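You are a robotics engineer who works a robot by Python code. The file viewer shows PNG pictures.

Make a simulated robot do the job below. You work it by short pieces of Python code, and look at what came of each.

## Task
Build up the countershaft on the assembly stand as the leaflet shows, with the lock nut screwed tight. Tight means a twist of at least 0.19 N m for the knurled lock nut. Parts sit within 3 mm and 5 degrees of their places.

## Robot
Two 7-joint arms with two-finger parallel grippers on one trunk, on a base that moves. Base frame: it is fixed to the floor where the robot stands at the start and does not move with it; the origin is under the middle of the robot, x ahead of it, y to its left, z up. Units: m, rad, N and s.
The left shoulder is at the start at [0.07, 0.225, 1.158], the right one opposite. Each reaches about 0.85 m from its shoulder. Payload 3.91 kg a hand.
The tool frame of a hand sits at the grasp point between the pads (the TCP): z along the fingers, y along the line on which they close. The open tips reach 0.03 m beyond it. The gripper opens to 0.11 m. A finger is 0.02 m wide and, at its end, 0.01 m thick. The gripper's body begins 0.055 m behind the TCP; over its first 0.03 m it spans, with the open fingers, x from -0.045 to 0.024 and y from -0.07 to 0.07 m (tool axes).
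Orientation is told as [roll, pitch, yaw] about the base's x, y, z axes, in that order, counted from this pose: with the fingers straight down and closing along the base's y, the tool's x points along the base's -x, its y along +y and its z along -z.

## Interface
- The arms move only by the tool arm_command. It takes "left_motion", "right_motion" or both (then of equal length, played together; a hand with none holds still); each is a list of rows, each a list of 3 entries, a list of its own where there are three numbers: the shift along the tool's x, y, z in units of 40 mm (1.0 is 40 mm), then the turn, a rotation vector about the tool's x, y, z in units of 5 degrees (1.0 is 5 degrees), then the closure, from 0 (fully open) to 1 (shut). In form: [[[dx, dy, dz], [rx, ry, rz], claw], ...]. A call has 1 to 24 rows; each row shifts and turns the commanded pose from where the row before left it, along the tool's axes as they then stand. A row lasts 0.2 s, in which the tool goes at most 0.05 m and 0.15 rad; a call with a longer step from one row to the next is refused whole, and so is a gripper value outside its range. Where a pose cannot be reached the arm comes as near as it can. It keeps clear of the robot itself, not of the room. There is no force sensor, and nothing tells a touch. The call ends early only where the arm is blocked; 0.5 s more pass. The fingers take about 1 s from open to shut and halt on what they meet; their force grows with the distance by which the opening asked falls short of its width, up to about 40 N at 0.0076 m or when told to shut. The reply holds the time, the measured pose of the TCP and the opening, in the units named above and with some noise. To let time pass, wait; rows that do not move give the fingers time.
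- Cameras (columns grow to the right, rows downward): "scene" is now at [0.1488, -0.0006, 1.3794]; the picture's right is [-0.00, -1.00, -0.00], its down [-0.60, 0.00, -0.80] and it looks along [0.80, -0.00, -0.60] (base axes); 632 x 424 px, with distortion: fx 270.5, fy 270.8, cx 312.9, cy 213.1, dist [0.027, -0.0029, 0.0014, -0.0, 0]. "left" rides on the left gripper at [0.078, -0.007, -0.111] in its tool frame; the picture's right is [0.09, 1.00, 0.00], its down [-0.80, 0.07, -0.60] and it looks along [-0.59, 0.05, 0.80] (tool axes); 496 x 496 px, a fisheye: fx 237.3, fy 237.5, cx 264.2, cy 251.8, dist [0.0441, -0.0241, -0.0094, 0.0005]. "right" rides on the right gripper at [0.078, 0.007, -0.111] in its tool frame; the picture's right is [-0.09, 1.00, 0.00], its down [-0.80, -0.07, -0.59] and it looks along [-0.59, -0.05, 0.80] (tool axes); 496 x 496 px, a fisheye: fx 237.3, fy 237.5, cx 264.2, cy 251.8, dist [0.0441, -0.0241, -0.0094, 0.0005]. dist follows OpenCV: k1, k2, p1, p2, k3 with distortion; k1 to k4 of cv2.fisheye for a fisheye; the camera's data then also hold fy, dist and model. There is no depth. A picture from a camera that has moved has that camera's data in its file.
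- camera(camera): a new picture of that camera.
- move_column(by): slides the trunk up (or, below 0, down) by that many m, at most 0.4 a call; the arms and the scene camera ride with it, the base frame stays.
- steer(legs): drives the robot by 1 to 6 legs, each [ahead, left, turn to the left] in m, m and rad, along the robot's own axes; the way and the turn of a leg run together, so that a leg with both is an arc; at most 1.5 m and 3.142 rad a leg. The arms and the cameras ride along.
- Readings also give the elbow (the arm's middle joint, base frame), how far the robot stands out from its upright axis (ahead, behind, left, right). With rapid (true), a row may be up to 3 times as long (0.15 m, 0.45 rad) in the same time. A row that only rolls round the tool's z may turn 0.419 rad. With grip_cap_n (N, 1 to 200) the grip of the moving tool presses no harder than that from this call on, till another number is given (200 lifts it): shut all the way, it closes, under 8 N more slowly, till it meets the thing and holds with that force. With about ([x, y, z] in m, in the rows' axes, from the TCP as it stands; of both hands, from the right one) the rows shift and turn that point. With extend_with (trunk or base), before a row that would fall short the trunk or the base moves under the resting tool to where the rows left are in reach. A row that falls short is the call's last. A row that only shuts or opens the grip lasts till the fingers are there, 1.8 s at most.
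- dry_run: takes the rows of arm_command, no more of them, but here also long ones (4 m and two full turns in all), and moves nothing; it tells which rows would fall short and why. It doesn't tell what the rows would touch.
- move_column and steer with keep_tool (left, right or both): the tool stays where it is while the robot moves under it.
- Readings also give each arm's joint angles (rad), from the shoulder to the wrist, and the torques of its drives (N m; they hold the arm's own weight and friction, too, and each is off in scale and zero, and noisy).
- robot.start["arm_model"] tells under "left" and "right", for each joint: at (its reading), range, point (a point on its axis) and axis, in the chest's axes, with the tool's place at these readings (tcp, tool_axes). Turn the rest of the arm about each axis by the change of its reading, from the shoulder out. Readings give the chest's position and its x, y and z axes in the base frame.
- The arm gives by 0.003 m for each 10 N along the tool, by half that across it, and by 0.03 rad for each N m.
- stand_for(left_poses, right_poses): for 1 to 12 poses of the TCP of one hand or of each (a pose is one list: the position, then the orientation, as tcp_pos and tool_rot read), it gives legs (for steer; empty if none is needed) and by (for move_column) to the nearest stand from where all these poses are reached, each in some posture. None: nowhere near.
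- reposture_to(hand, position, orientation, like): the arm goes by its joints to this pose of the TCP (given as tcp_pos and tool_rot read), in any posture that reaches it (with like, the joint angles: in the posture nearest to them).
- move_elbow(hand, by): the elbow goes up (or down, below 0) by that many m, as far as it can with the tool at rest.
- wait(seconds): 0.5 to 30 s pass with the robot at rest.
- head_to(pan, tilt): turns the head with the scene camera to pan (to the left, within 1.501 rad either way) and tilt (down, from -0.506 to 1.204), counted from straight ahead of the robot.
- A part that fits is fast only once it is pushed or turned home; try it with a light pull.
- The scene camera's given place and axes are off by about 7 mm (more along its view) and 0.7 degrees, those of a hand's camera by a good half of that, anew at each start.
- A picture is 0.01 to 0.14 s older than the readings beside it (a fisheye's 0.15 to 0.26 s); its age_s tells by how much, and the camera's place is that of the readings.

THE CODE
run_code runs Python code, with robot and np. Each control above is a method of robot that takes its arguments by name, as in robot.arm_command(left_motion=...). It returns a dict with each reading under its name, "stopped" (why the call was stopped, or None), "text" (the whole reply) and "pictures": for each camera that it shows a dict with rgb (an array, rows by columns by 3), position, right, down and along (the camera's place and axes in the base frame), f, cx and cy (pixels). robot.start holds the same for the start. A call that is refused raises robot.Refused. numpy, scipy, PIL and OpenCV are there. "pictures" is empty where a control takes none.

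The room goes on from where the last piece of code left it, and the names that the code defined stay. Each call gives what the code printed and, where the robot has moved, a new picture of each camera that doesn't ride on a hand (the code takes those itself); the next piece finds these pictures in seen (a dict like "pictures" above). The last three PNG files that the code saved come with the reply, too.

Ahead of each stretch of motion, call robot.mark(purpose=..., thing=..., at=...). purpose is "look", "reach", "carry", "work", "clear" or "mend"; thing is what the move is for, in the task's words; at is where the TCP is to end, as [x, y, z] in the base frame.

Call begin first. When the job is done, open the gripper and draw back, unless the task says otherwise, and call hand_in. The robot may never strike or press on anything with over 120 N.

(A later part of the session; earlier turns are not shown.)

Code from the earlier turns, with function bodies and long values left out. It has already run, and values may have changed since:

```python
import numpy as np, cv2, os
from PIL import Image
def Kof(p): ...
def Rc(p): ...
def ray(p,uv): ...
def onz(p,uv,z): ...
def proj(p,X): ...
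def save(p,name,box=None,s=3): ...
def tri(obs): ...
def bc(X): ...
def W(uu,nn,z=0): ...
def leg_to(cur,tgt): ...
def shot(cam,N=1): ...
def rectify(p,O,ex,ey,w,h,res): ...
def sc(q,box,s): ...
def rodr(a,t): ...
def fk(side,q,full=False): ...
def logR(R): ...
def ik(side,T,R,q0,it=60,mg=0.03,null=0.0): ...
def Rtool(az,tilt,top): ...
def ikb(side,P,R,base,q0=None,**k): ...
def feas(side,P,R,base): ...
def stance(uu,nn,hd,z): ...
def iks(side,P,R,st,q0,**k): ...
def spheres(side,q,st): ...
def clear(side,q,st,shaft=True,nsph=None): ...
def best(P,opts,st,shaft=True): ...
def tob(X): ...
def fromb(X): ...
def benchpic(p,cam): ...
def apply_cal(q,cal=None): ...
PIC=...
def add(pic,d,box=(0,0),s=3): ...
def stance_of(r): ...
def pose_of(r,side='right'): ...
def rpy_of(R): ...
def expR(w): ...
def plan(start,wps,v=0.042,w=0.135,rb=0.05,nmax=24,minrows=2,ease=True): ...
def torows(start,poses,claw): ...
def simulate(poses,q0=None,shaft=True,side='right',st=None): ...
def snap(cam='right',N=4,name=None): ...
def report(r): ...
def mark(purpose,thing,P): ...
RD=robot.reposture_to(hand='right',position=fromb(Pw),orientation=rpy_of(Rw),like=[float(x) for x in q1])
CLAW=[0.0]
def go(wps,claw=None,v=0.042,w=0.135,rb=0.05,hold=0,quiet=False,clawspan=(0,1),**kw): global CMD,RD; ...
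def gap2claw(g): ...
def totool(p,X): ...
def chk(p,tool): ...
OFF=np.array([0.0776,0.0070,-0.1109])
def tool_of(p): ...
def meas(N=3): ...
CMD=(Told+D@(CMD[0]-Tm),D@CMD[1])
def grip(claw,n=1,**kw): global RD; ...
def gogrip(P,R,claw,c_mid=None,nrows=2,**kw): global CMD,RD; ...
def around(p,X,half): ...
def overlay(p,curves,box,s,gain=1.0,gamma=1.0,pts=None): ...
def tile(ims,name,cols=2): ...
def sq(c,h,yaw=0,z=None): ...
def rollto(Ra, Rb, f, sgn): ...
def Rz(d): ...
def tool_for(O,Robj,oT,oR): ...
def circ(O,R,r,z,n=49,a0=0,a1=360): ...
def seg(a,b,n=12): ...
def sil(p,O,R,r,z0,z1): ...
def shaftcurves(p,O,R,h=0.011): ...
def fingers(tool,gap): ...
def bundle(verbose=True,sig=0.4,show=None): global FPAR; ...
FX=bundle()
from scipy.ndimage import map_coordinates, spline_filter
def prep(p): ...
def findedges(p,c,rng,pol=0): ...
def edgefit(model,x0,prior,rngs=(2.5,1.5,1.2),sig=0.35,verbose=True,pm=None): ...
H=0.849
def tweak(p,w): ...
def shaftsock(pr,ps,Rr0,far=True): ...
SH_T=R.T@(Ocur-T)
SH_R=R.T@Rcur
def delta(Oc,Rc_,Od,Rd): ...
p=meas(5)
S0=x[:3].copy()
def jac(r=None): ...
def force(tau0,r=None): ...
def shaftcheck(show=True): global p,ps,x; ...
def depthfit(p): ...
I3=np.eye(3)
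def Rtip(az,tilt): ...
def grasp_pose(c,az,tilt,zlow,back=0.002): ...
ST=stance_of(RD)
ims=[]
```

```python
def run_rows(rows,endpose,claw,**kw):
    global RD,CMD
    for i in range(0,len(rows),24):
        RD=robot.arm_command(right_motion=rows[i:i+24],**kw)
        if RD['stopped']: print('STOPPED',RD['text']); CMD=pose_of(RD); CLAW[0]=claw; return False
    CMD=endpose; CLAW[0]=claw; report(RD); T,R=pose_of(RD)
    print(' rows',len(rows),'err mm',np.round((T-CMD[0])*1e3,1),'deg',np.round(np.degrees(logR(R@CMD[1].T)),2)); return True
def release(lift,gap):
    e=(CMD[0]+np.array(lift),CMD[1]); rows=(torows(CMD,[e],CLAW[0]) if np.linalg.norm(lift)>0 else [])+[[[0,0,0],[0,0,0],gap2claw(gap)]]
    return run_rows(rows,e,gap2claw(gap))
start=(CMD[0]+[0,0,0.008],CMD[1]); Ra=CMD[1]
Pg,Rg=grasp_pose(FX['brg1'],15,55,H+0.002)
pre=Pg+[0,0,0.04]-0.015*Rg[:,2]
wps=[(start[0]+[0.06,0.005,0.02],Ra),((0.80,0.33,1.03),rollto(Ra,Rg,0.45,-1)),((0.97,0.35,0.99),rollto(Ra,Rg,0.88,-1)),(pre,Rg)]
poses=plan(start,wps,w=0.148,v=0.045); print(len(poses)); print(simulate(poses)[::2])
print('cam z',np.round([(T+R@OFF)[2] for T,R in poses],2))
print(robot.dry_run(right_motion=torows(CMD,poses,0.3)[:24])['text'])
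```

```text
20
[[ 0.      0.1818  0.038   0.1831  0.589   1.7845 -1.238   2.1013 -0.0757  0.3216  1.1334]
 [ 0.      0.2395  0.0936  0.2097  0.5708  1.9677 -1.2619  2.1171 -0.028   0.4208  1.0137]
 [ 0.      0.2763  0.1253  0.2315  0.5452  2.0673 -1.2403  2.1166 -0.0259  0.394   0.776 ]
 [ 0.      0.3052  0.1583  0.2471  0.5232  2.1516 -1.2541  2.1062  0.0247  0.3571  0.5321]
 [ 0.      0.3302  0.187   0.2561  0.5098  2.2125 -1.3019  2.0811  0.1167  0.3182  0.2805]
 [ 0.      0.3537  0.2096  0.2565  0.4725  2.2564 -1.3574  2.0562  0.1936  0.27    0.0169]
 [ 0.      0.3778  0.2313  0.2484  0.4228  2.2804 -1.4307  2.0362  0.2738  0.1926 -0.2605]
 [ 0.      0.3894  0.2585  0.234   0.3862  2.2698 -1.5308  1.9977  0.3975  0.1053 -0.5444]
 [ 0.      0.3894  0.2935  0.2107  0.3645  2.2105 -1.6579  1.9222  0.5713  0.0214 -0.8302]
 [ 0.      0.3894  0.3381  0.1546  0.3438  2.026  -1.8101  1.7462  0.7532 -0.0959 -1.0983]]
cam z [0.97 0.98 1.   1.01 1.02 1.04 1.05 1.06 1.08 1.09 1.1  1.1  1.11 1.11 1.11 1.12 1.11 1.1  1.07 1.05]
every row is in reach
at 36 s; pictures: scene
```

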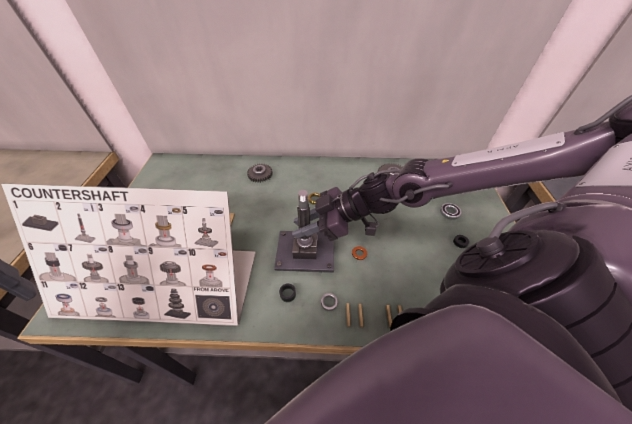

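```python
mark('clear','shaft',start[0]+[0.06,0,0.02])
release([0,0,0.008],0.06)
mark('reach','black-sealed bearing',Pg)
go(wps,claw=gap2claw(0.08),w=0.148,v=0.045)
p=meas(4); save(p,'r.png',s=3); ps=snap('scene',6); pl=snap('left',4); print(ps['name'],pl['name'])
```

```text
t 36.7 stop None T [0.6001 0.2275 0.9664] z [-0.8169  0.0051 -0.5768] y [-0.0046 -1.     -0.0023] gap 0.0593 
 q [0.599, 1.733, -1.22, 2.11, -0.108, 0.262, 1.136] tau [6.92, 9.19, 6.68, 1.76, 1.44, 0.18, 0.08] elbow [1.0233 0.1052 1.2857] chest z 1.2592
 rows 2 err mm [ 0.7 -1.   2. ] deg [-0.13 -0.27 -0.01]
t 41.5 stop None T [1.0286 0.3515 0.9242] z [-0.213   0.7886 -0.5768] y [0.9653 0.2612 0.0006] gap 0.0806 
 q [0.351, 1.972, -1.869, 1.693, 0.812, -0.127, -1.162] tau [0.84, 14.85, 2.18, -2.22, 1.45, -0.47, 0.11] elbow [1.0308 0.0758 1.3498] chest z 1.2593
 rows 20 err mm [ 0.1 -1.  -0.8] deg [-0.21 -0.09  0.14]
r_13 true T [1.0288 0.3528 0.9229] vs cmd mm [ 0.4  0.3 -2.1] deg [-0.12 -0.11  0.16]
s_14 l_15
at 41 s; pictures: scene, r.png
```

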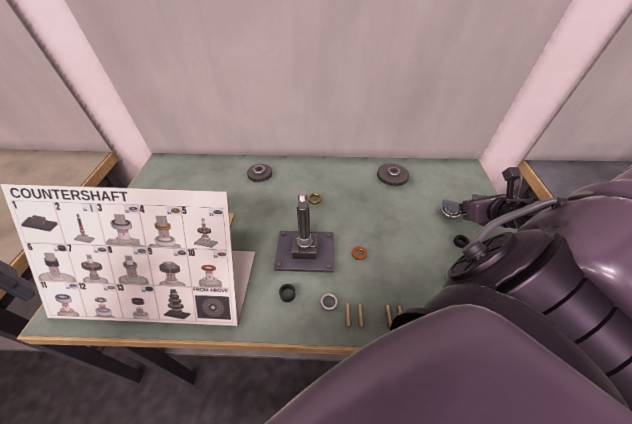

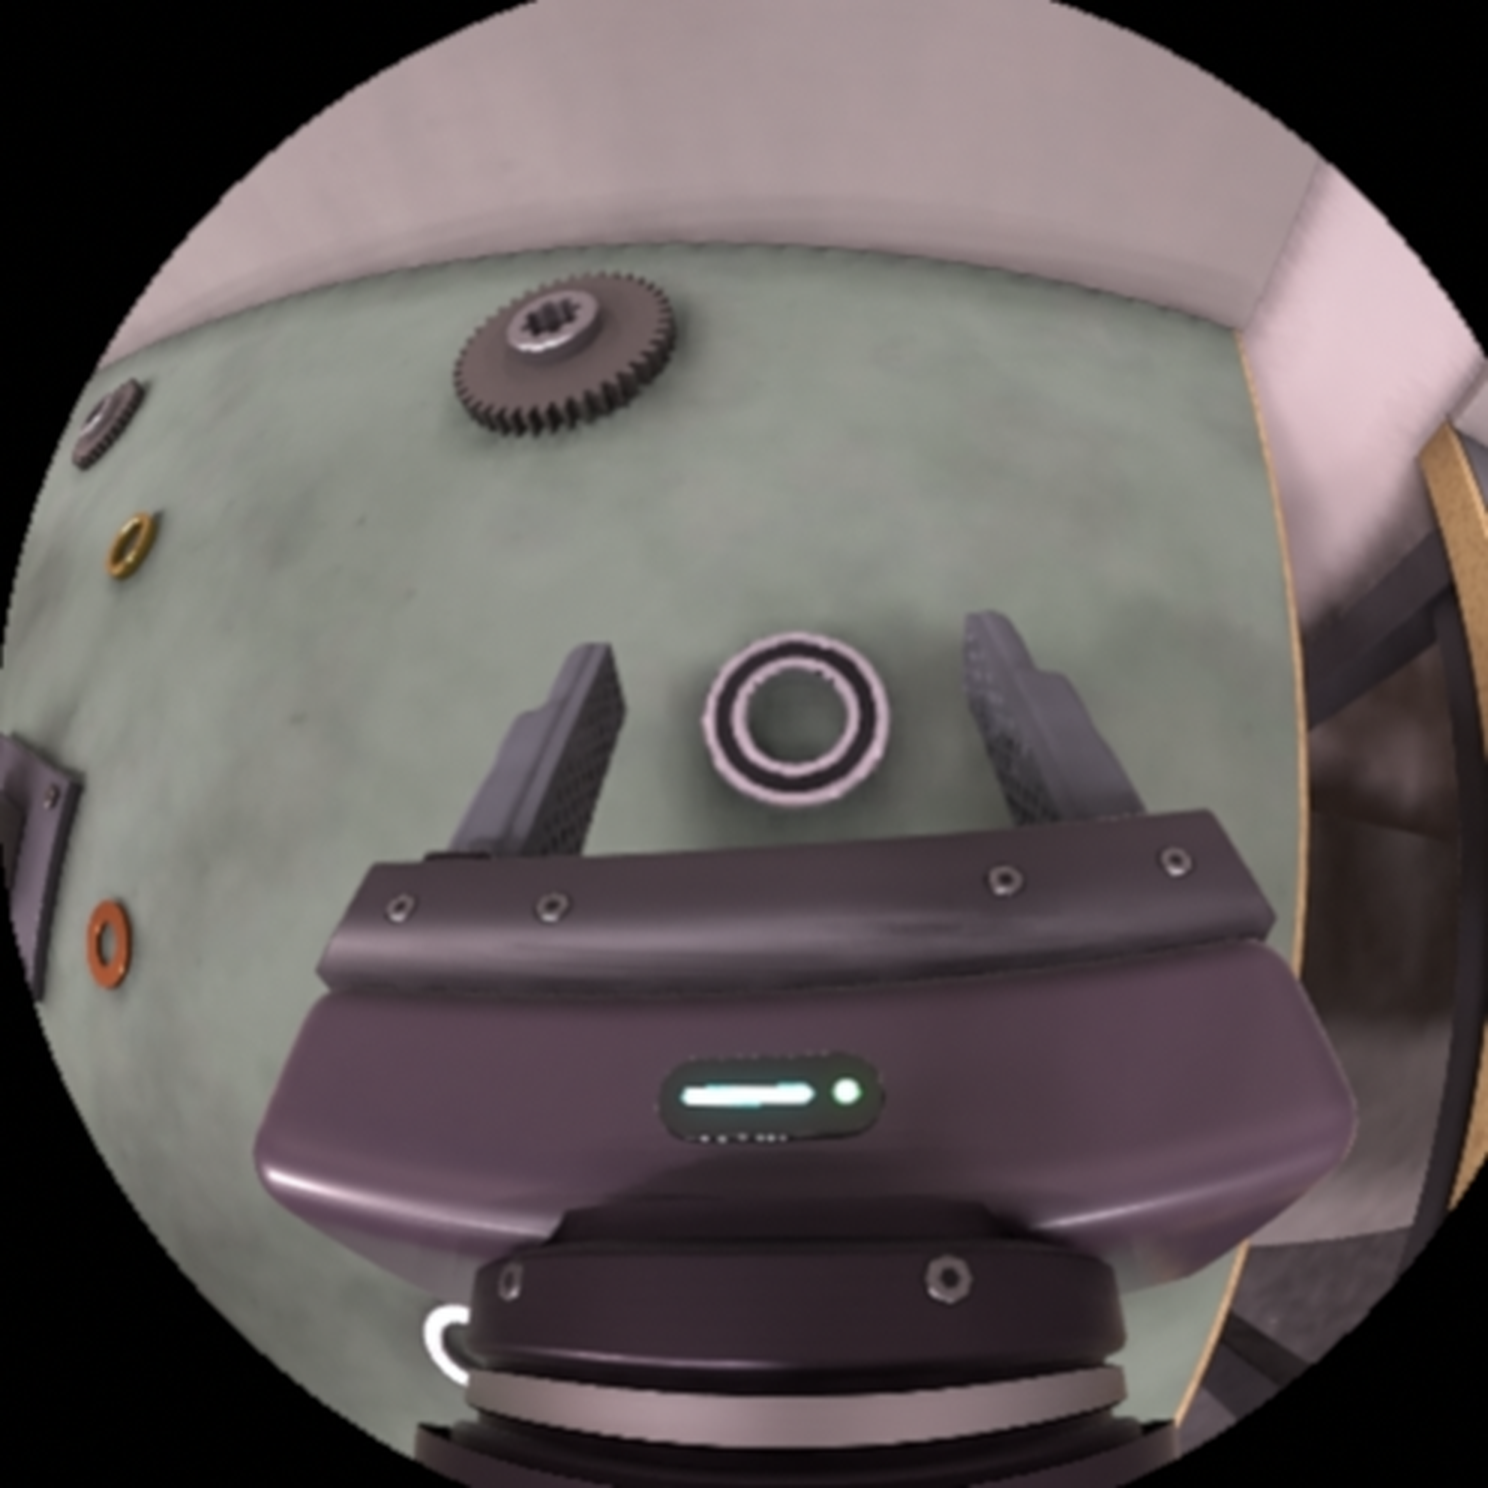

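```python
def arc_facing(p,O,R,r,z,half,away=False,n=16):
    c=(p['position']-O)@R; a=np.degrees(np.arctan2(c[1],c[0]))+(180 if away else 0); return circ(O,R,r,z,n,a-half,a+half)
def polar(p,c,z,rmax=0.035,name=None):
    rs=np.arange(0.004,rmax,0.0001); out=[]
    for a in np.arange(0,360,5):
        X=np.c_[c[0]+rs*np.cos(np.radians(a)),c[1]+rs*np.sin(np.radians(a)),np.full(len(rs),z)]; uv=proj(p,X)
        out.append([map_coordinates(ch,[uv[:,1],uv[:,0]],order=3,prefilter=False) for ch in prep(p)])
    return rs,np.array(out)
def topview(p,c,z,half=0.04,res=0.0001,gain=1.2):
    a=rectify(p,[c[0]-half,c[1]+half,z],[1,0,0],[0,-1,0],2*half,2*half,res); a=np.ascontiguousarray(np.clip(255*(a*gain/255.)**0.85,0,255).astype(np.uint8))
    k=int(half/res); cv2.drawMarker(a,(k,k),(0,255,0),cv2.MARKER_CROSS,20,1); return a
p=PIC['r_13']
c=onz(p,[sc((796,718),(0,0),3)],H+0.010);print(c)
def model(x):
    O=np.r_[x[:2],H+0.01]; return [(p,circ(O,I3,x[2],0,40)),(p,circ(O,I3,x[3],0,40)),(p,circ(O,I3,x[4],0,40)),(p,circ(O,I3,x[5],0,40))]
x,sd=edgefit(model,np.r_[c[:2],0.0275,0.0237,0.019,0.0153],[.003]*6,rngs=(1.5,1.1)); print(x,sd)
cB=np.r_[x[:2],H]
ims=[overlay(p,[e[1] for e in model(x)],around(p,cB,40),11,1.1,0.9)]
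for pn in('p2','p1','r2'):
    ims.append(overlay(PIC[pn],[circ(cB,I3,0.0275,0.01),circ(cB,I3,0.0153,0.01),circ(cB,I3,0.0275,0)],around(PIC[pn],cB,20),22,1.2,0.8))
tile(ims,'a.png',2)
O=np.array([S0[0],S0[1],S0[2]-0.029]); ps=PIC['s_14'];pl=PIC['l_15']
tile([overlay(ps,shaftcurves(ps,O,I3,0.0108),(280,180,330,270),14,1.2,0.8),overlay(pl,shaftcurves(pl,O,I3,0.0108),(0,120,80,230),11,1.2,0.8)],'b.png')
```

```text
[1.0208 0.3808 0.859 ]
res -0.00/0.18(40) 0.00/0.14(40) 0.00/0.13(40) -0.01/0.23(40)
[1.0203 0.3818 0.0276 0.0241 0.0189 0.0154] [0.     0.     0.0001 0.0001 0.0001 0.0001]
at 41 s; pictures: a.png, b.png
```

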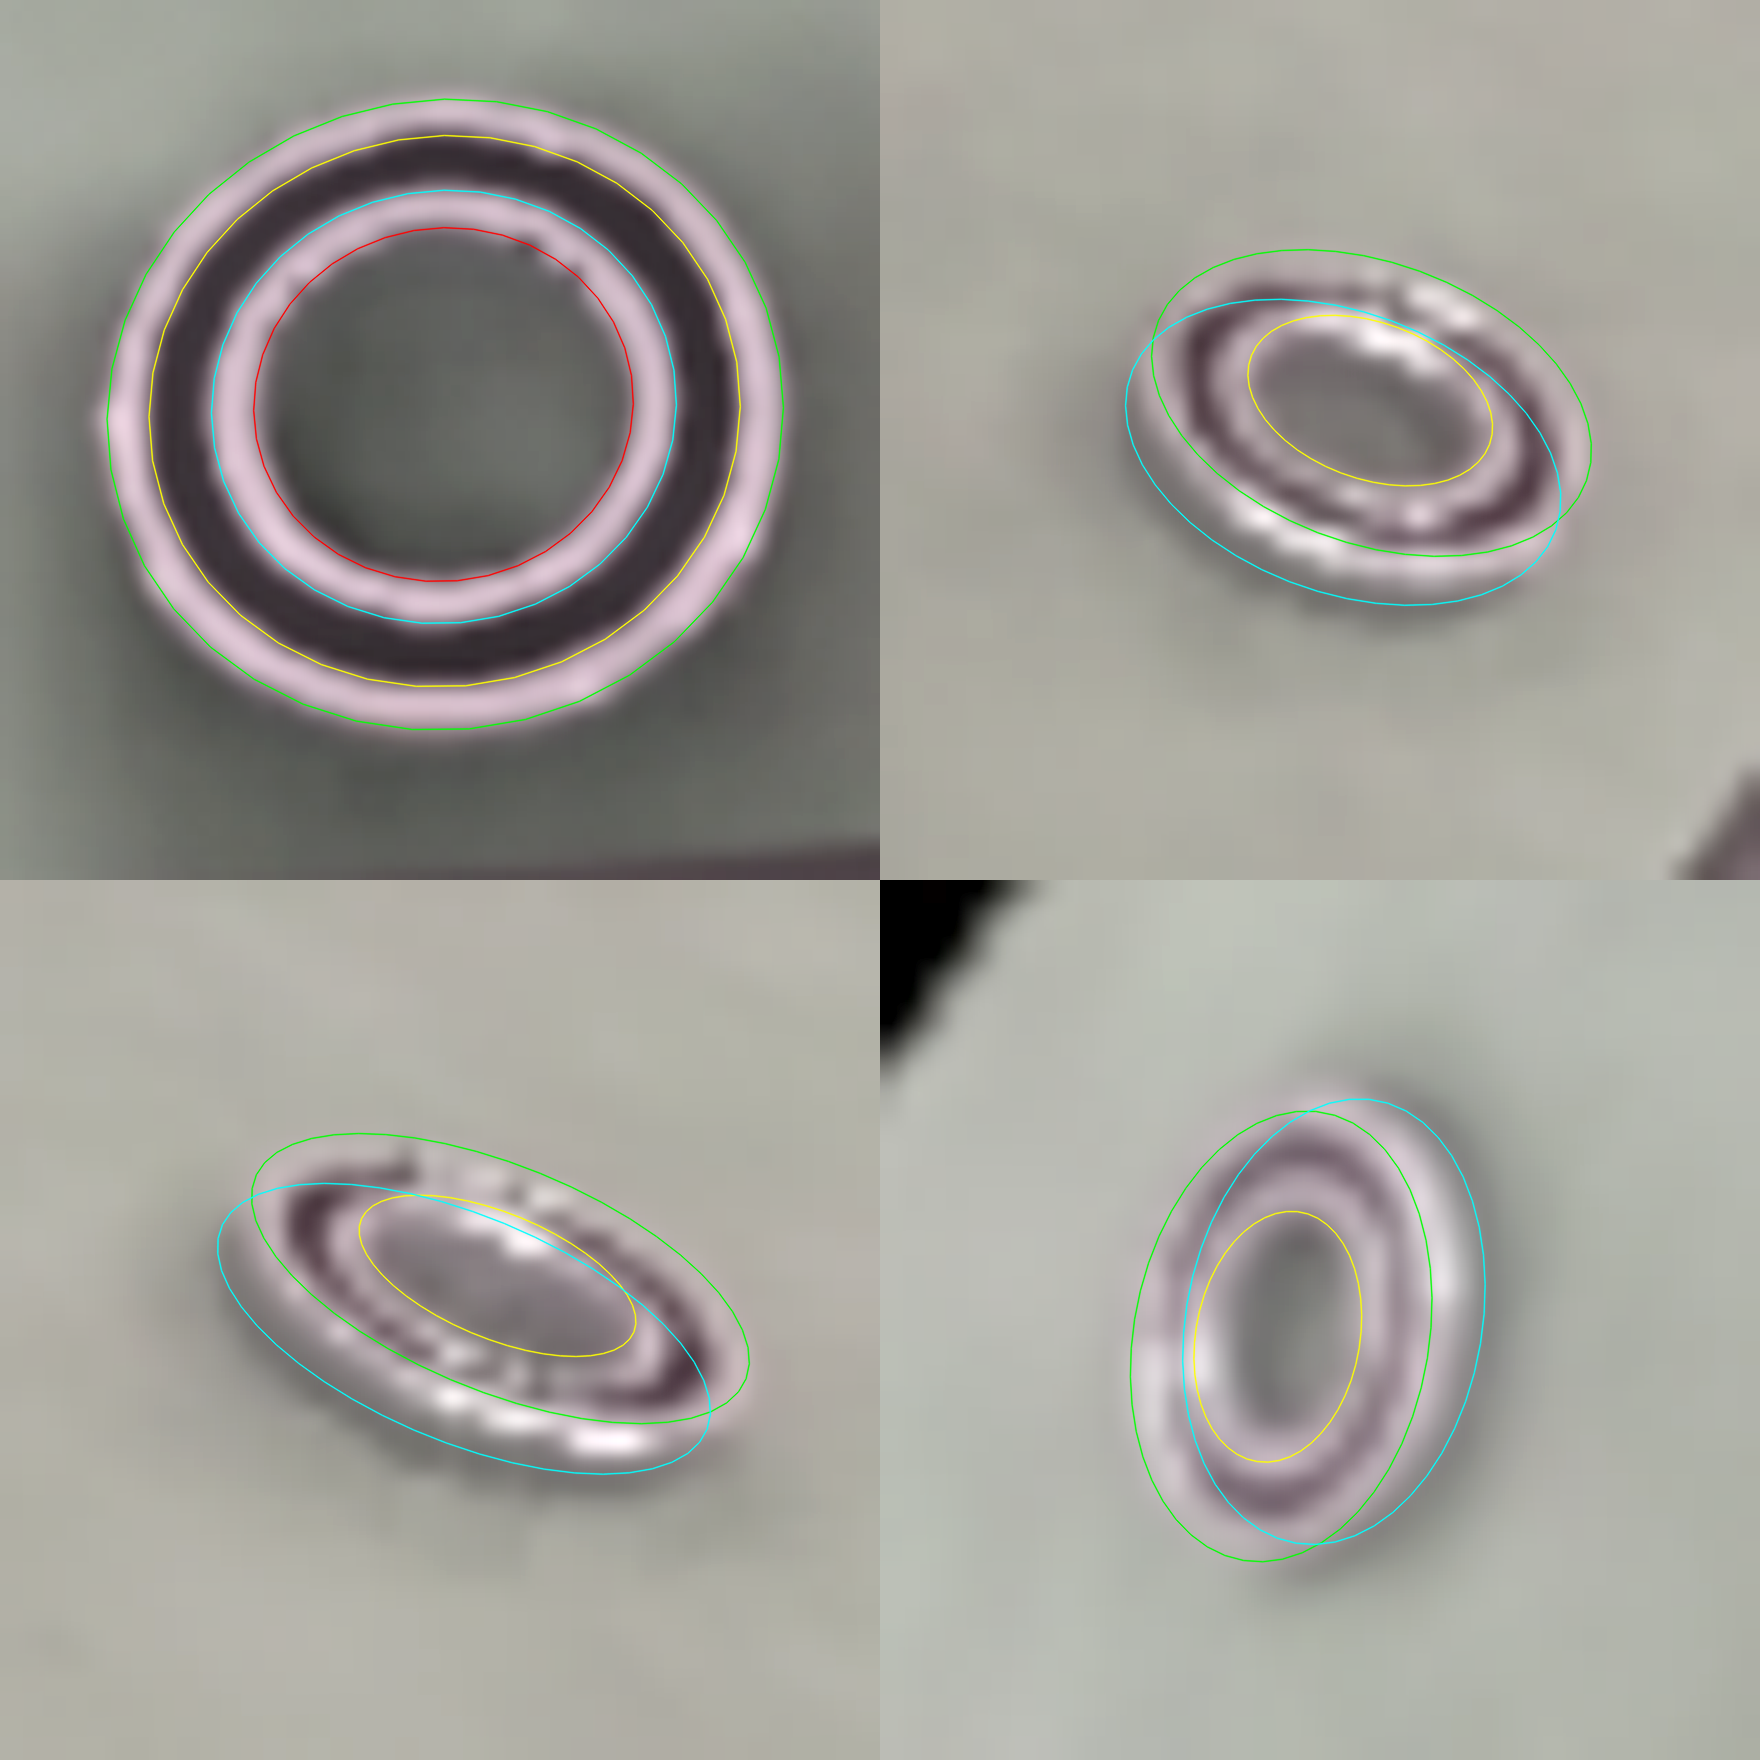

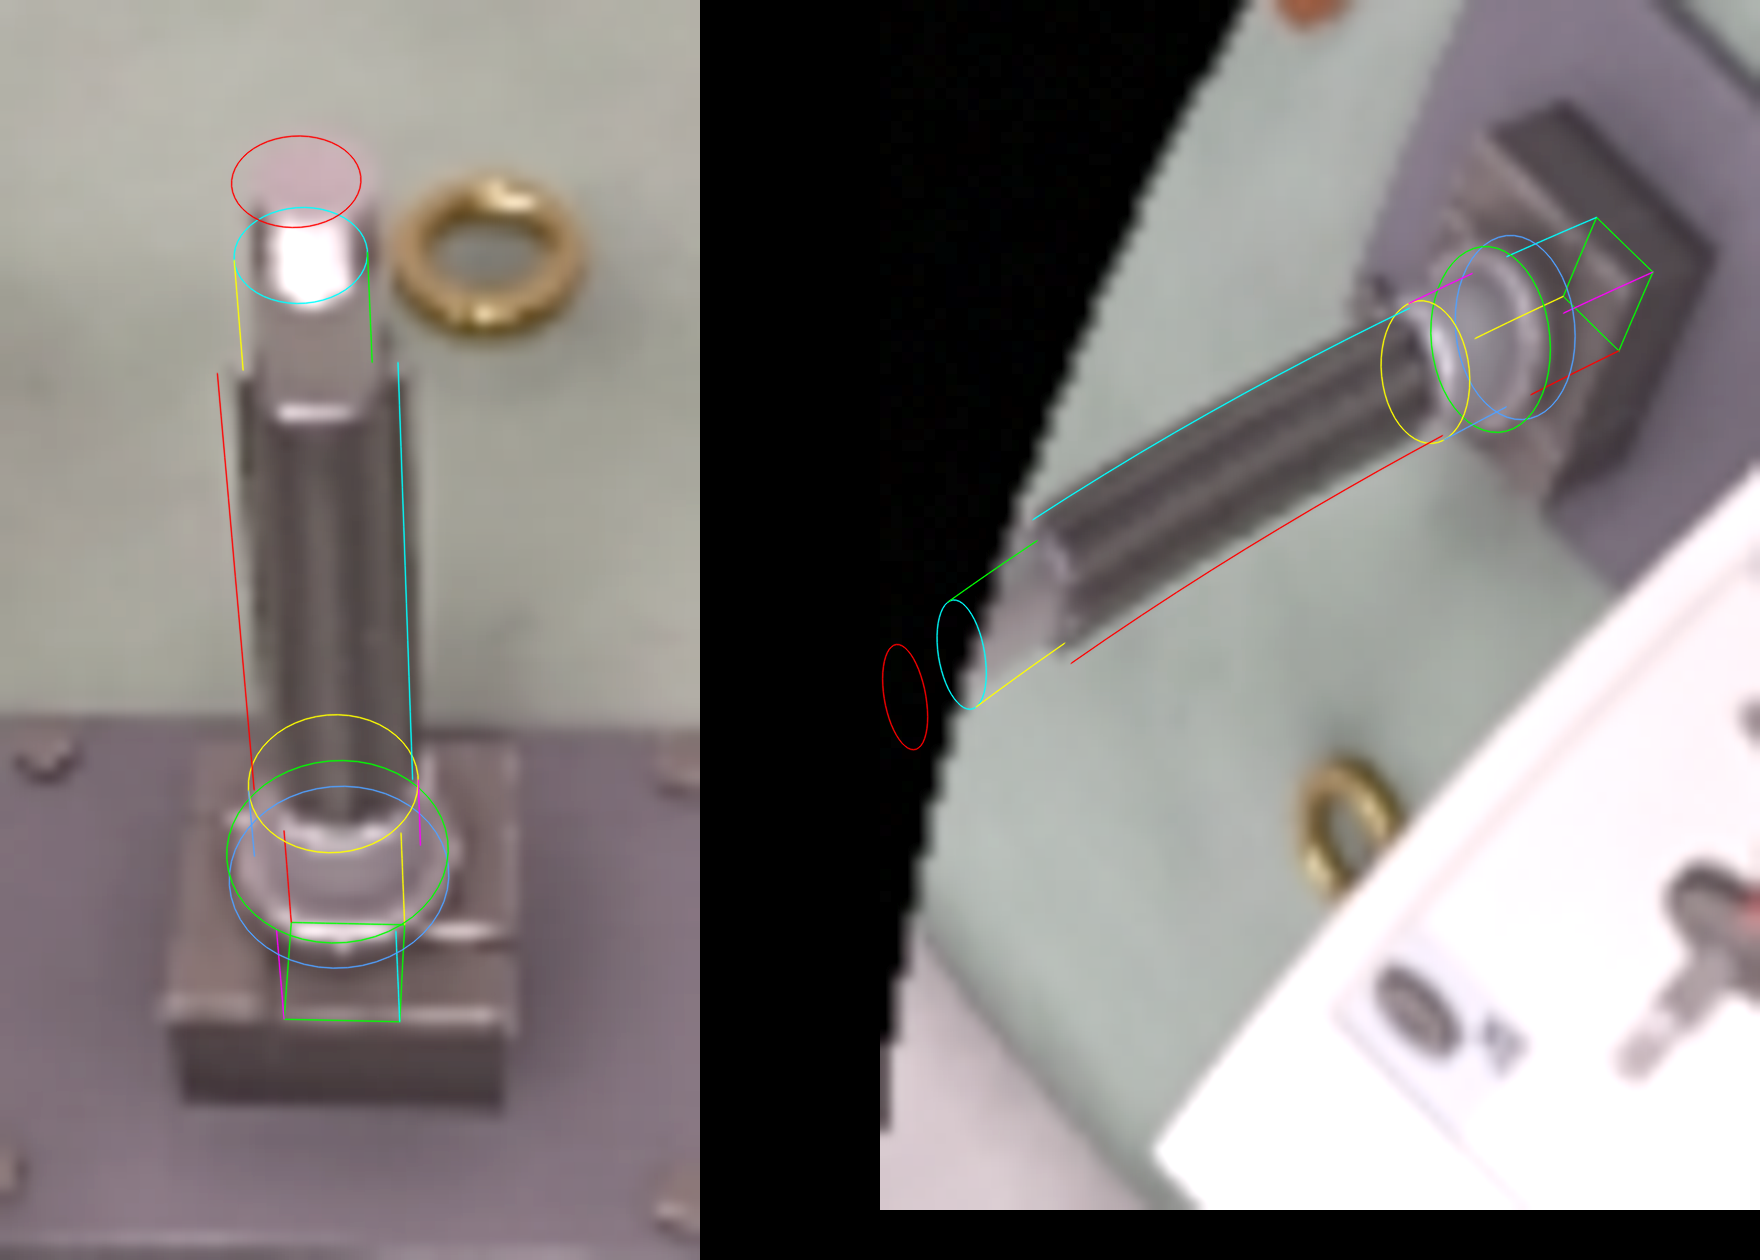

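```python
def via(p,P,R):
    """command pose that brings the hand to (P,R) as judged in picture p's frame (position offset only)"""
    return np.array(P)+(CMD[0]-p['tool'][0]),R
Pg,Rg=grasp_pose(cB,15,55,0.850+0.002)
Pc,Rc_=via(p,Pg,Rg)
poses=plan(CMD,[(Pc+[0,0,0.015],Rg),(Pc,Rg)],v=0.02)
rows=torows(CMD,poses,np.linspace(CLAW[0],gap2claw(0.07),len(poses)))+[[[0,0,0],[0,0,0],1.0]]
tauA=np.array(RD['right_joint torques'])
run_rows(rows,poses[-1],1.0); print(force(tauA))
p=meas(4); save(p,'r.png',(170,150,360,300),8)
```

```text
t 43.8 stop None T [1.0239 0.3656 0.8798] z [-0.2165  0.7907 -0.5727] y [ 0.9646  0.2637 -0.0006] gap 0.0541 
 q [0.36, 1.815, -1.892, 1.553, 0.831, -0.168, -1.141] tau [0.93, 14.54, 1.39, -1.84, 1.48, -0.51, 0.07] elbow [1.0283 0.0956 1.3084] chest z 1.2593
 rows 5 err mm [-0.4  0.3  0.3] deg [0.05 0.05 0.29]
[ 0.0344  2.2145 -0.0654 -0.2779  0.0098  0.0609]
r_16 true T [1.0246 0.3654 0.8792] vs cmd mm [ 0.3  0.1 -0.3] deg [ 0.18 -0.01  0.27]
at 44 s; pictures: scene, r.png
```

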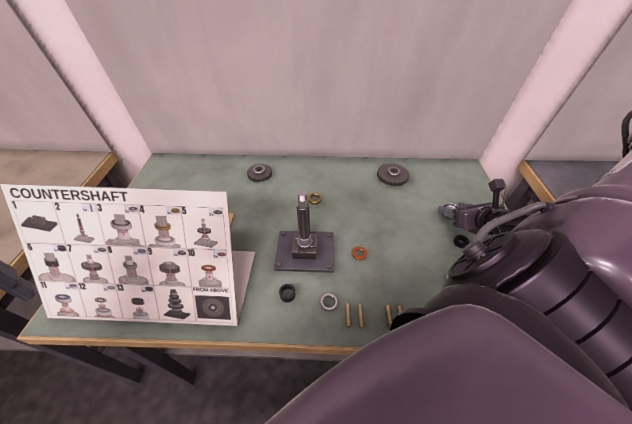

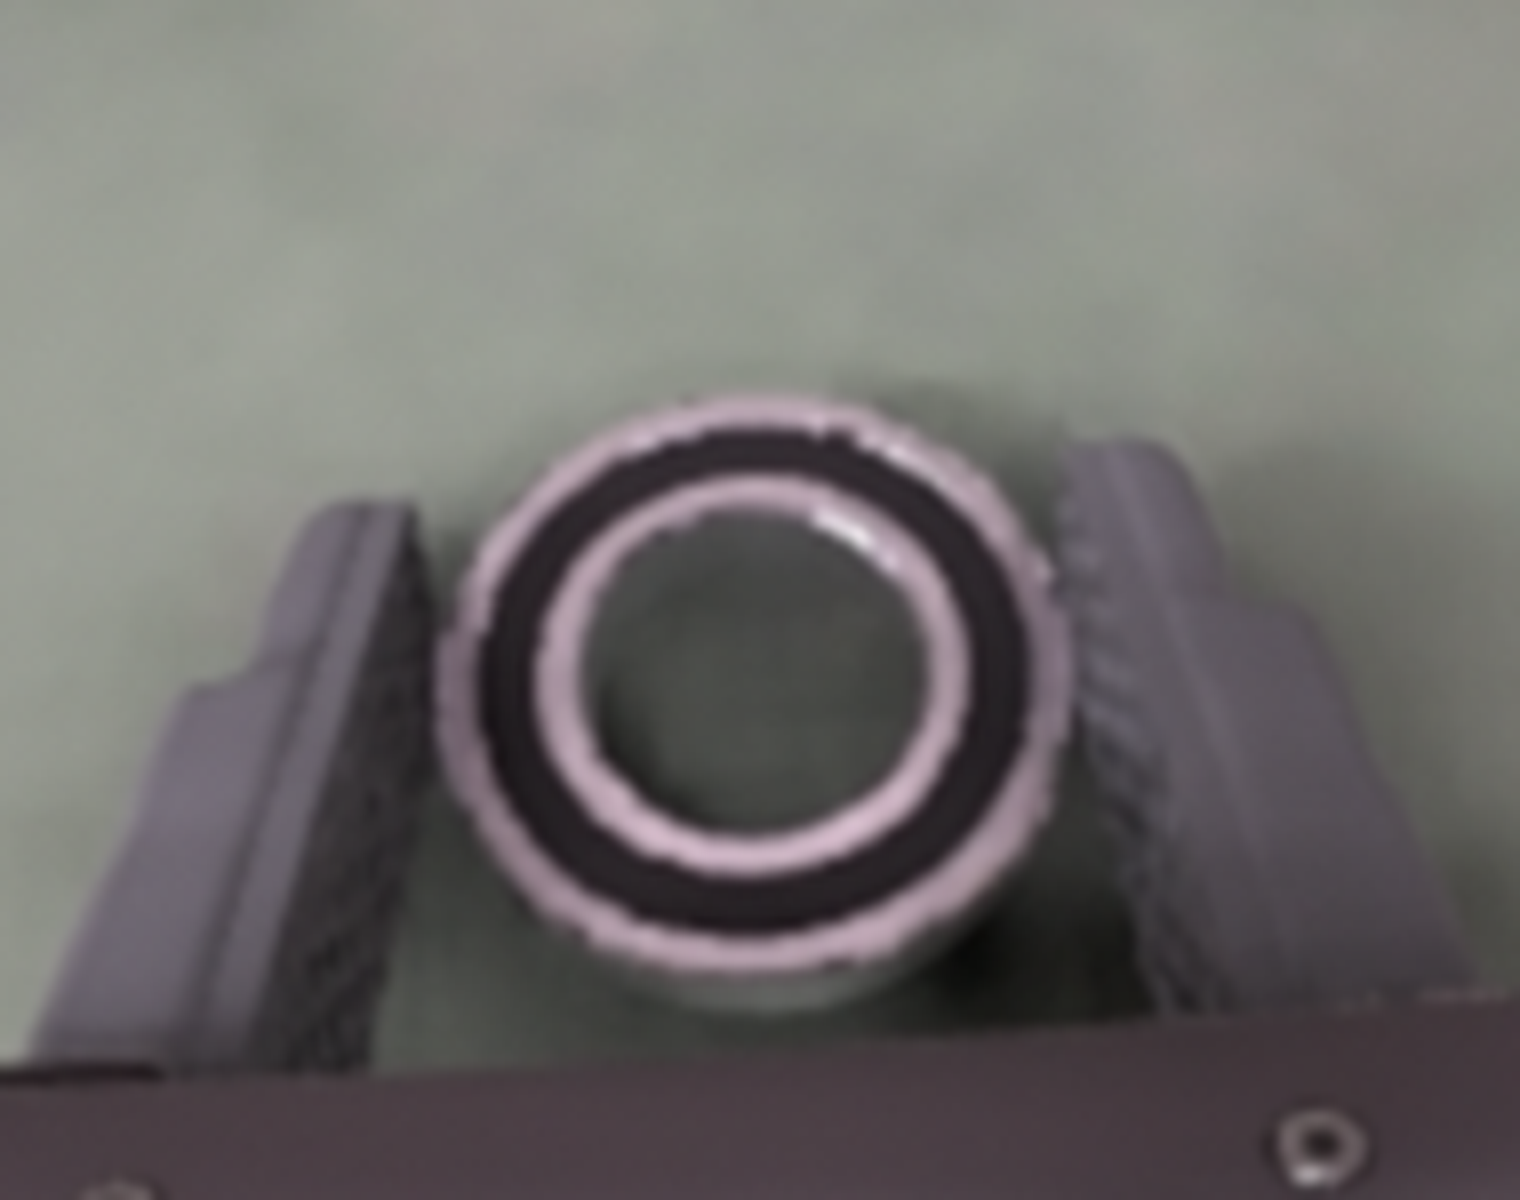

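```python
RB1=np.array([0.0276,0.0241,0.0189,0.0154])*0.0275/0.0276
def fit_ring(p,O,R,radii,arcs=None,ptilt=0.003,ppos=.003,rngs=(2.5,1.3,1.1),verbose=True):
    def model(x):
        Rr=expR([x[3],x[4],0])@R
        return [(p,circ(x[:3],Rr,r,0,max(6,int((a1-a0)/9)),a0,a1)) for r in radii for a0,a1 in (arcs or [(0,351)])]
    x,sd=edgefit(model,np.r_[O,0,0],[ppos]*3+[ptilt]*2,rngs=rngs,verbose=verbose)
    return x[:3],expR([x[3],x[4],0])@R,[e[1] for e in model(x)],sd
O,Rr,cv,sd=fit_ring(p,cB+[0,0,0.0105],I3,RB1[1:3]); print(O,Rr[:,2],sd)
def model(x): return [(p,arc_facing(p,O,Rr,0.0275,-x[0],30))]
print('thickness',edgefit(model,[0.010],[0.003],rngs=(1.5,1)))
T,R=p['tool']; HT=R.T@(O-T); HR=R.T@Rr; print(HT)
Image.fromarray(overlay(p,cv+[circ(O,Rr,0.0275,0),circ(O,Rr,0.0275,-0.009)],(200,185,330,290),12)).save('a.png')
AX=np.array([0.5962,0.2293]); ZB=0.8605; ZTOP=ZB+0.2076; ZSPL=ZB+0.169; ZSEAT=ZB+0.060; ZCOL=ZB+0.0396
def place_pose(az,ztop,xy=None,tilt=55):
    """tool pose that holds the part level with its top-face centre at the axis, height ztop"""
    R=Rtool(az,tilt,1); a=R@HR[:,2]; w=np.cross(a,[0,0,1.]); R=expR(w)@R
    return np.r_[AX if xy is None else xy,ztop]-R@HT,R
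Pp,Rp=place_pose(83,ZTOP+0.009+0.012); print(Pp)
def yawto(Ra,Rb,f): return expR(logR(Rb@Ra.T)*f)@Ra
wps=[(CMD[0]+[-0.005,0,0.05],CMD[1]),((0.82,0.33,1.08),yawto(CMD[1],Rp,0.55)),(Pp+[0.04,0.01,0.018],yawto(CMD[1],Rp,0.95)),(Pp,Rp)]
poses=plan(CMD,wps); print(simulate(poses)); print(robot.dry_run(right_motion=torows(CMD,poses,1))['text'])
```

```text
res 0.06/0.17(39) -0.07/0.15(39)
[1.0208 0.3807 0.8608] [0.0011 0.0005 1.    ] [0.0001 0.0001 0.0002 0.0029 0.0031]
res 0.00/0.11(16)
thickness (array([0.0126]), array([0.0003]))
[-0.006   0.0004  0.0235]
[0.6119 0.227  1.1074]
[[ 0.      0.3883  0.3413  0.1124  0.3537  1.8839 -1.8485  1.618   0.7878 -0.1539 -1.1509]
 [ 0.      0.3883  0.3343  0.1485  0.3414  2.0038 -1.7851  1.7306  0.7458 -0.1125 -1.1819]
 [ 0.      0.3883  0.3112  0.174   0.3159  2.0854 -1.7187  1.8214  0.7339 -0.0394 -1.2479]
 [ 0.      0.3883  0.2874  0.199   0.2909  2.1631 -1.6473  1.9032  0.7136  0.0308 -1.2984]
 [ 0.      0.3883  0.2639  0.2239  0.2684  2.2379 -1.5715  1.9736  0.6881  0.1009 -1.3327]
 [ 0.      0.3877  0.2407  0.2489  0.2503  2.309  -1.4907  2.0323  0.6595  0.1709 -1.3521]
 [ 0.      0.3629  0.2192  0.2731  0.238   2.3736 -1.4059  2.0803  0.6298  0.2398 -1.3603]
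 [ 0.      0.3375  0.1978  0.2918  0.2303  2.4245 -1.3267  2.1306  0.6042  0.2939 -1.3739]
 [ 0.      0.3103  0.1754  0.3041  0.2255  2.462  -1.252   2.1904  0.578   0.3258 -1.3964]
 [ 0.      0.2828  0.1541  0.3137  0.2237  2.4874 -1.1705  2.2481  0.5452  0.3478 -1.4179]
 [ 0.      0.2561  0.1356  0.3233  0.2248  2.5005 -1.0744  2.2957  0.5024  0.3658 -1.4288]
 [ 0.      0.23    0.1206  0.3328  0.2249  2.4974 -0.962   2.3311  0.4504  0.3794 -1.4292]
 [ 0.      0.1987  0.0903  0.3274  0.1797  2.434  -0.8288  2.3413  0.385   0.3394 -1.4418]
 [ 0.      0.1809  0.0711  0.319   0.1403  2.3761 -0.753   2.3355  0.3382  0.3025 -1.4581]]
every row is in reach
at 44 s; pictures: scene, a.png
```

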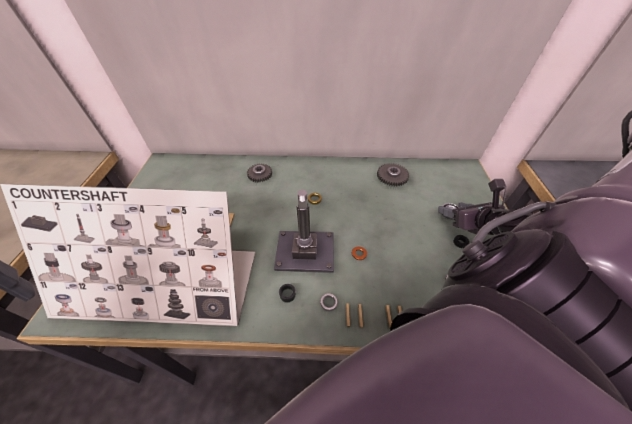

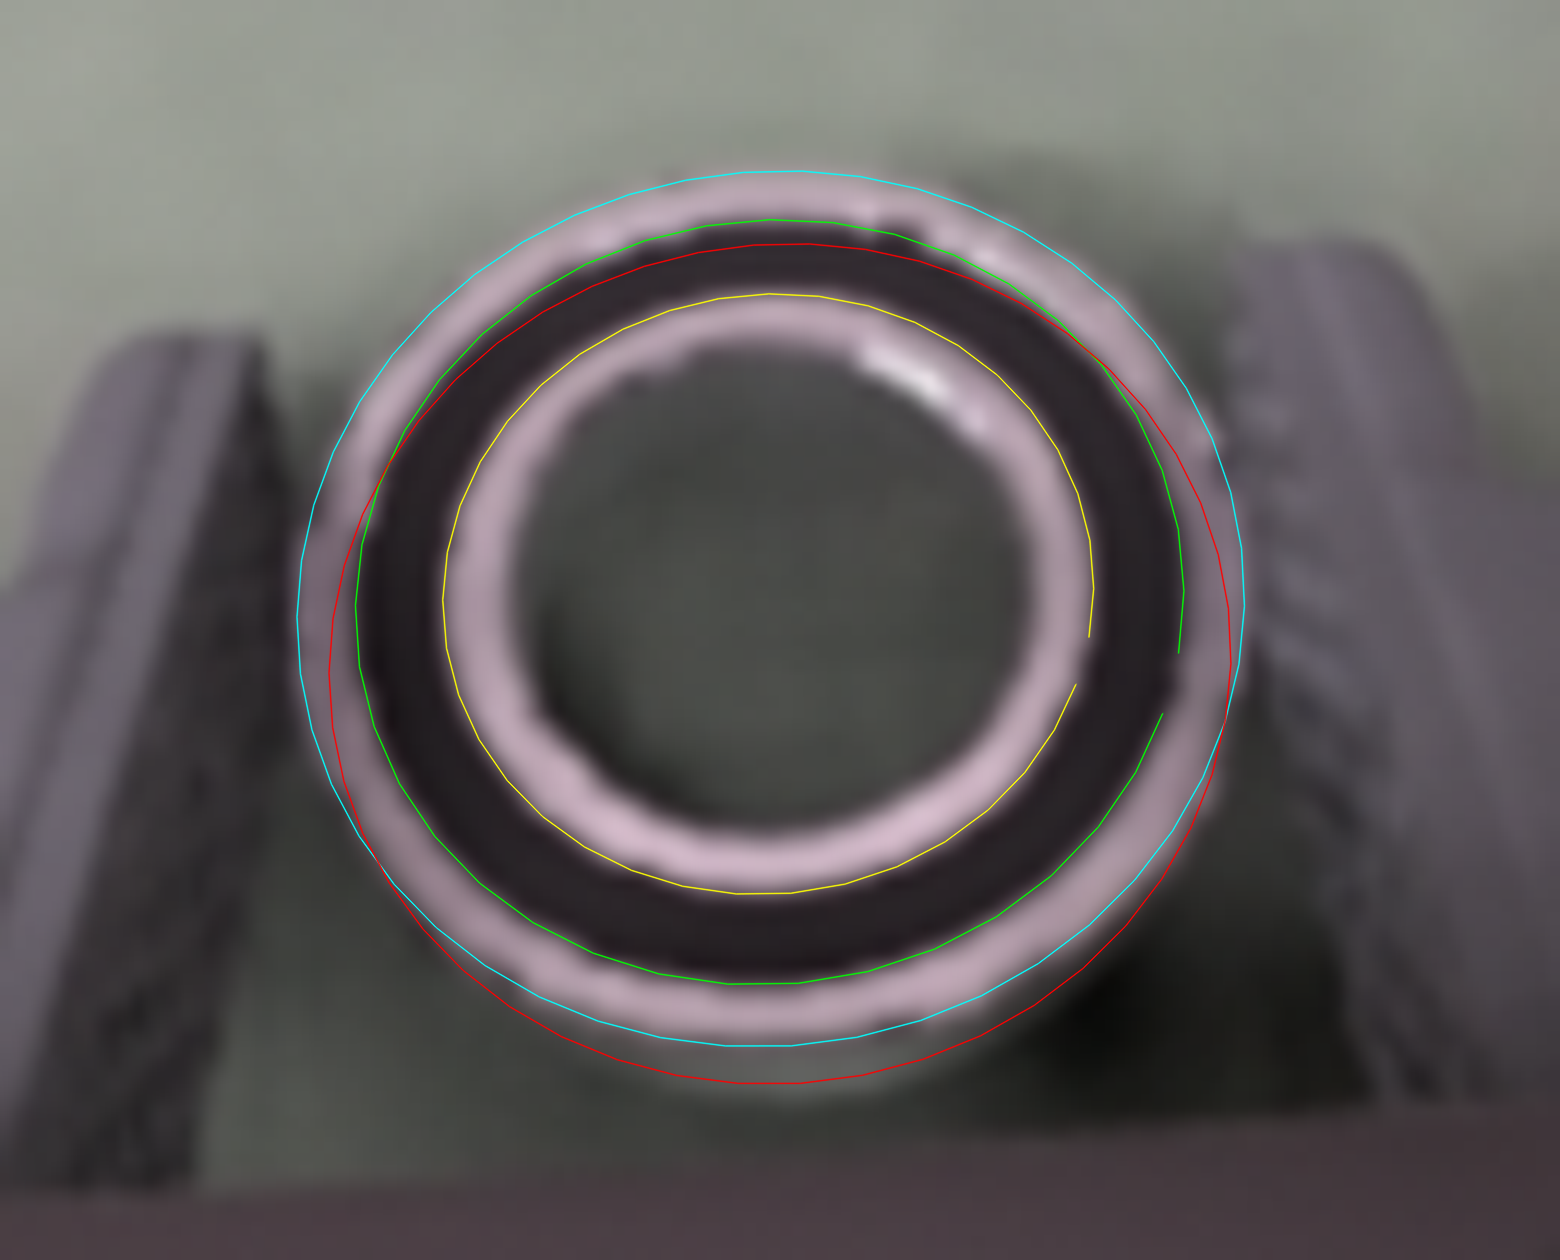

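```python
H=0.848
Pp,Rp=place_pose(83,ZTOP+0.013+0.008)
wps=[(CMD[0]+[-0.005,0,0.05],CMD[1]),((0.82,0.33,1.08),yawto(CMD[1],Rp,0.55)),(Pp+[0.04,0.01,0.018],yawto(CMD[1],Rp,0.95)),(Pp,Rp)]
mark('carry','black-sealed bearing',place_pose(83,ZCOL+0.013)[0])
go(wps)
p=meas(4); save(p,'r.png',s=3); ps=snap('scene',4)
```

```text
t 47.6 stop None T [0.6095 0.2264 1.1072] z [-0.8157  0.1021 -0.5694] y [ 0.1246  0.9922 -0.0006] gap 0.0541 
 q [0.398, 2.229, -0.829, 2.347, 0.082, 0.323, -1.536] tau [5.21, 8.18, 6.06, -1.67, 1.86, -0.33, 0.02] elbow [1.014  0.0386 1.421 ] chest z 1.2563
 rows 14 err mm [-2.3 -0.6 -0.2] deg [-0.14  0.13 -0.16]
r_17 true T [0.6098 0.228  1.1066] vs cmd mm [-2.1  1.  -0.8] deg [-0.16  0.26 -0.04]
at 48 s; pictures: scene, r.png
```

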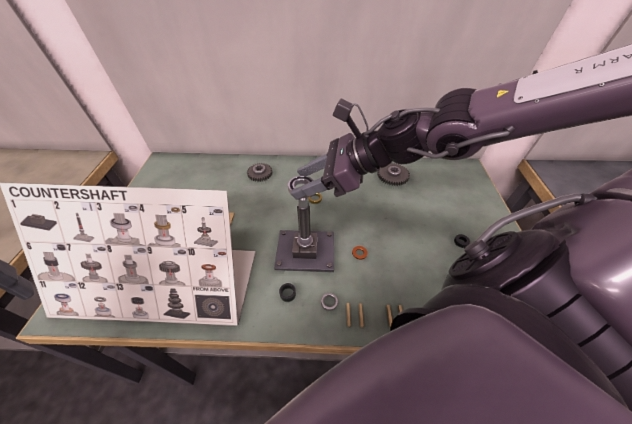

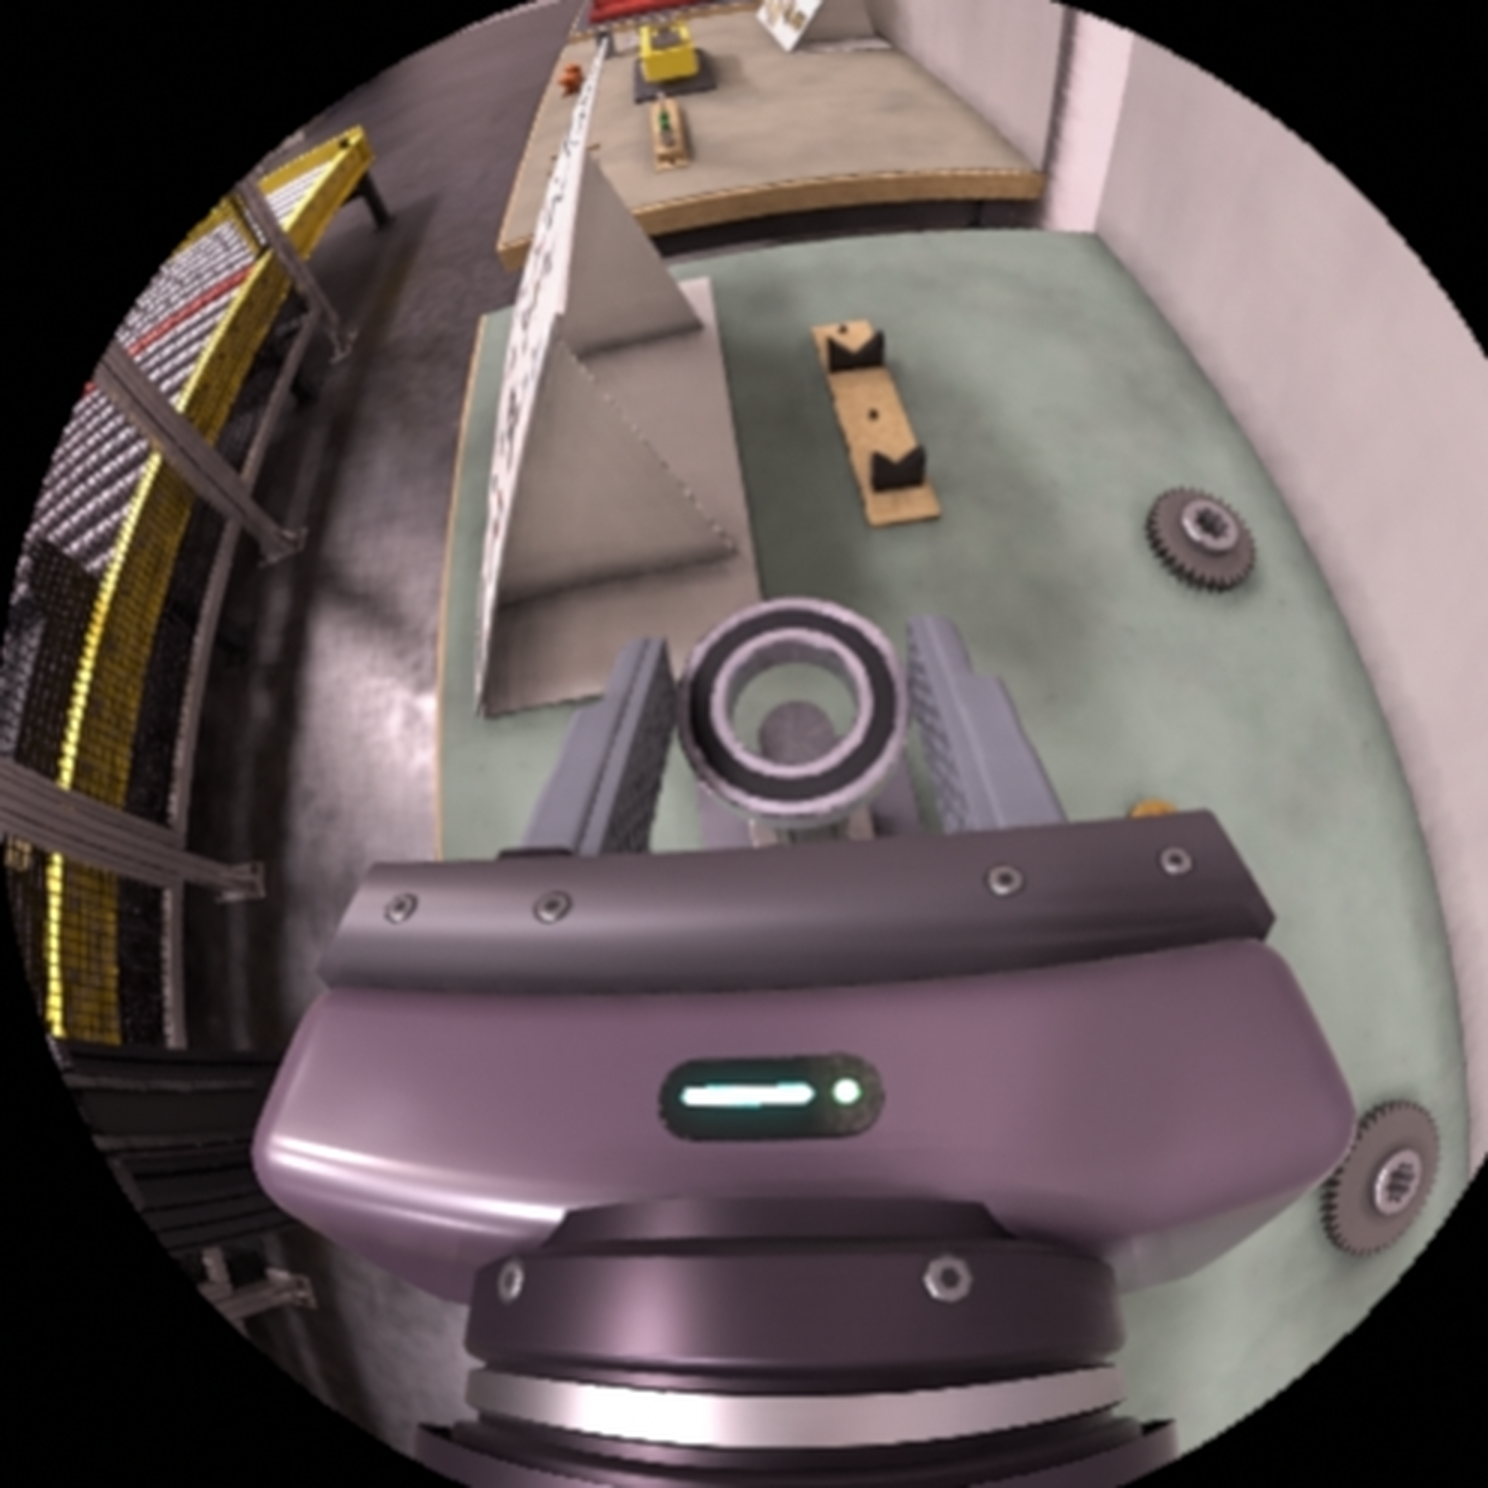

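```python
RT=[0.0095]
def fit_top(p,guess=None,half=110,pz=1e-5,pr=1e-5,rngs=(3,1.5,1.1),z=None):
    g=np.r_[AX,ZTOP if z is None else z] if guess is None else np.array(guess)
    def model(x): return [(p,arc_facing(p,x[:3],I3,x[3],0,half,True,24))]
    x,sd=edgefit(model,np.r_[g,RT[0]],[.003,.003,pz,pr],rngs=rngs); return x,model(x)[0][1]
def held(p): T,R=p['tool']; return T+R@HT,R@HR
O,Rr,cv,sd=fit_ring(p,*held(p),RB1[1:3],ptilt=0.02); print(O,Rr[:,2],(O-held(p)[0])*1e3)
xt,ct=fit_top(p,half=100,pr=0.001); print(xt,'ring-shaft mm',(O[:2]-xt[:2])*1e3)
tile([overlay(p,cv+[ct],(215,190,315,290),9),overlay(ps,[circ(O,Rr,0.0275,0),circ(O,Rr,0.015,0),circ(xt[:3],I3,xt[3],0)],(275,160,335,220),15)],'a.png')
```

```text
res 0.12/0.21(39) -0.15/0.18(39)
[0.594  0.2302 1.0884] [0.0092 0.0093 0.9999] [-0.0266 -0.0046  0.066 ]
res 0.00/0.07(24)
[0.5952 0.2299 1.0681 0.0098] ring-shaft mm [-1.1847  0.3645]
at 48 s; pictures: a.png
```

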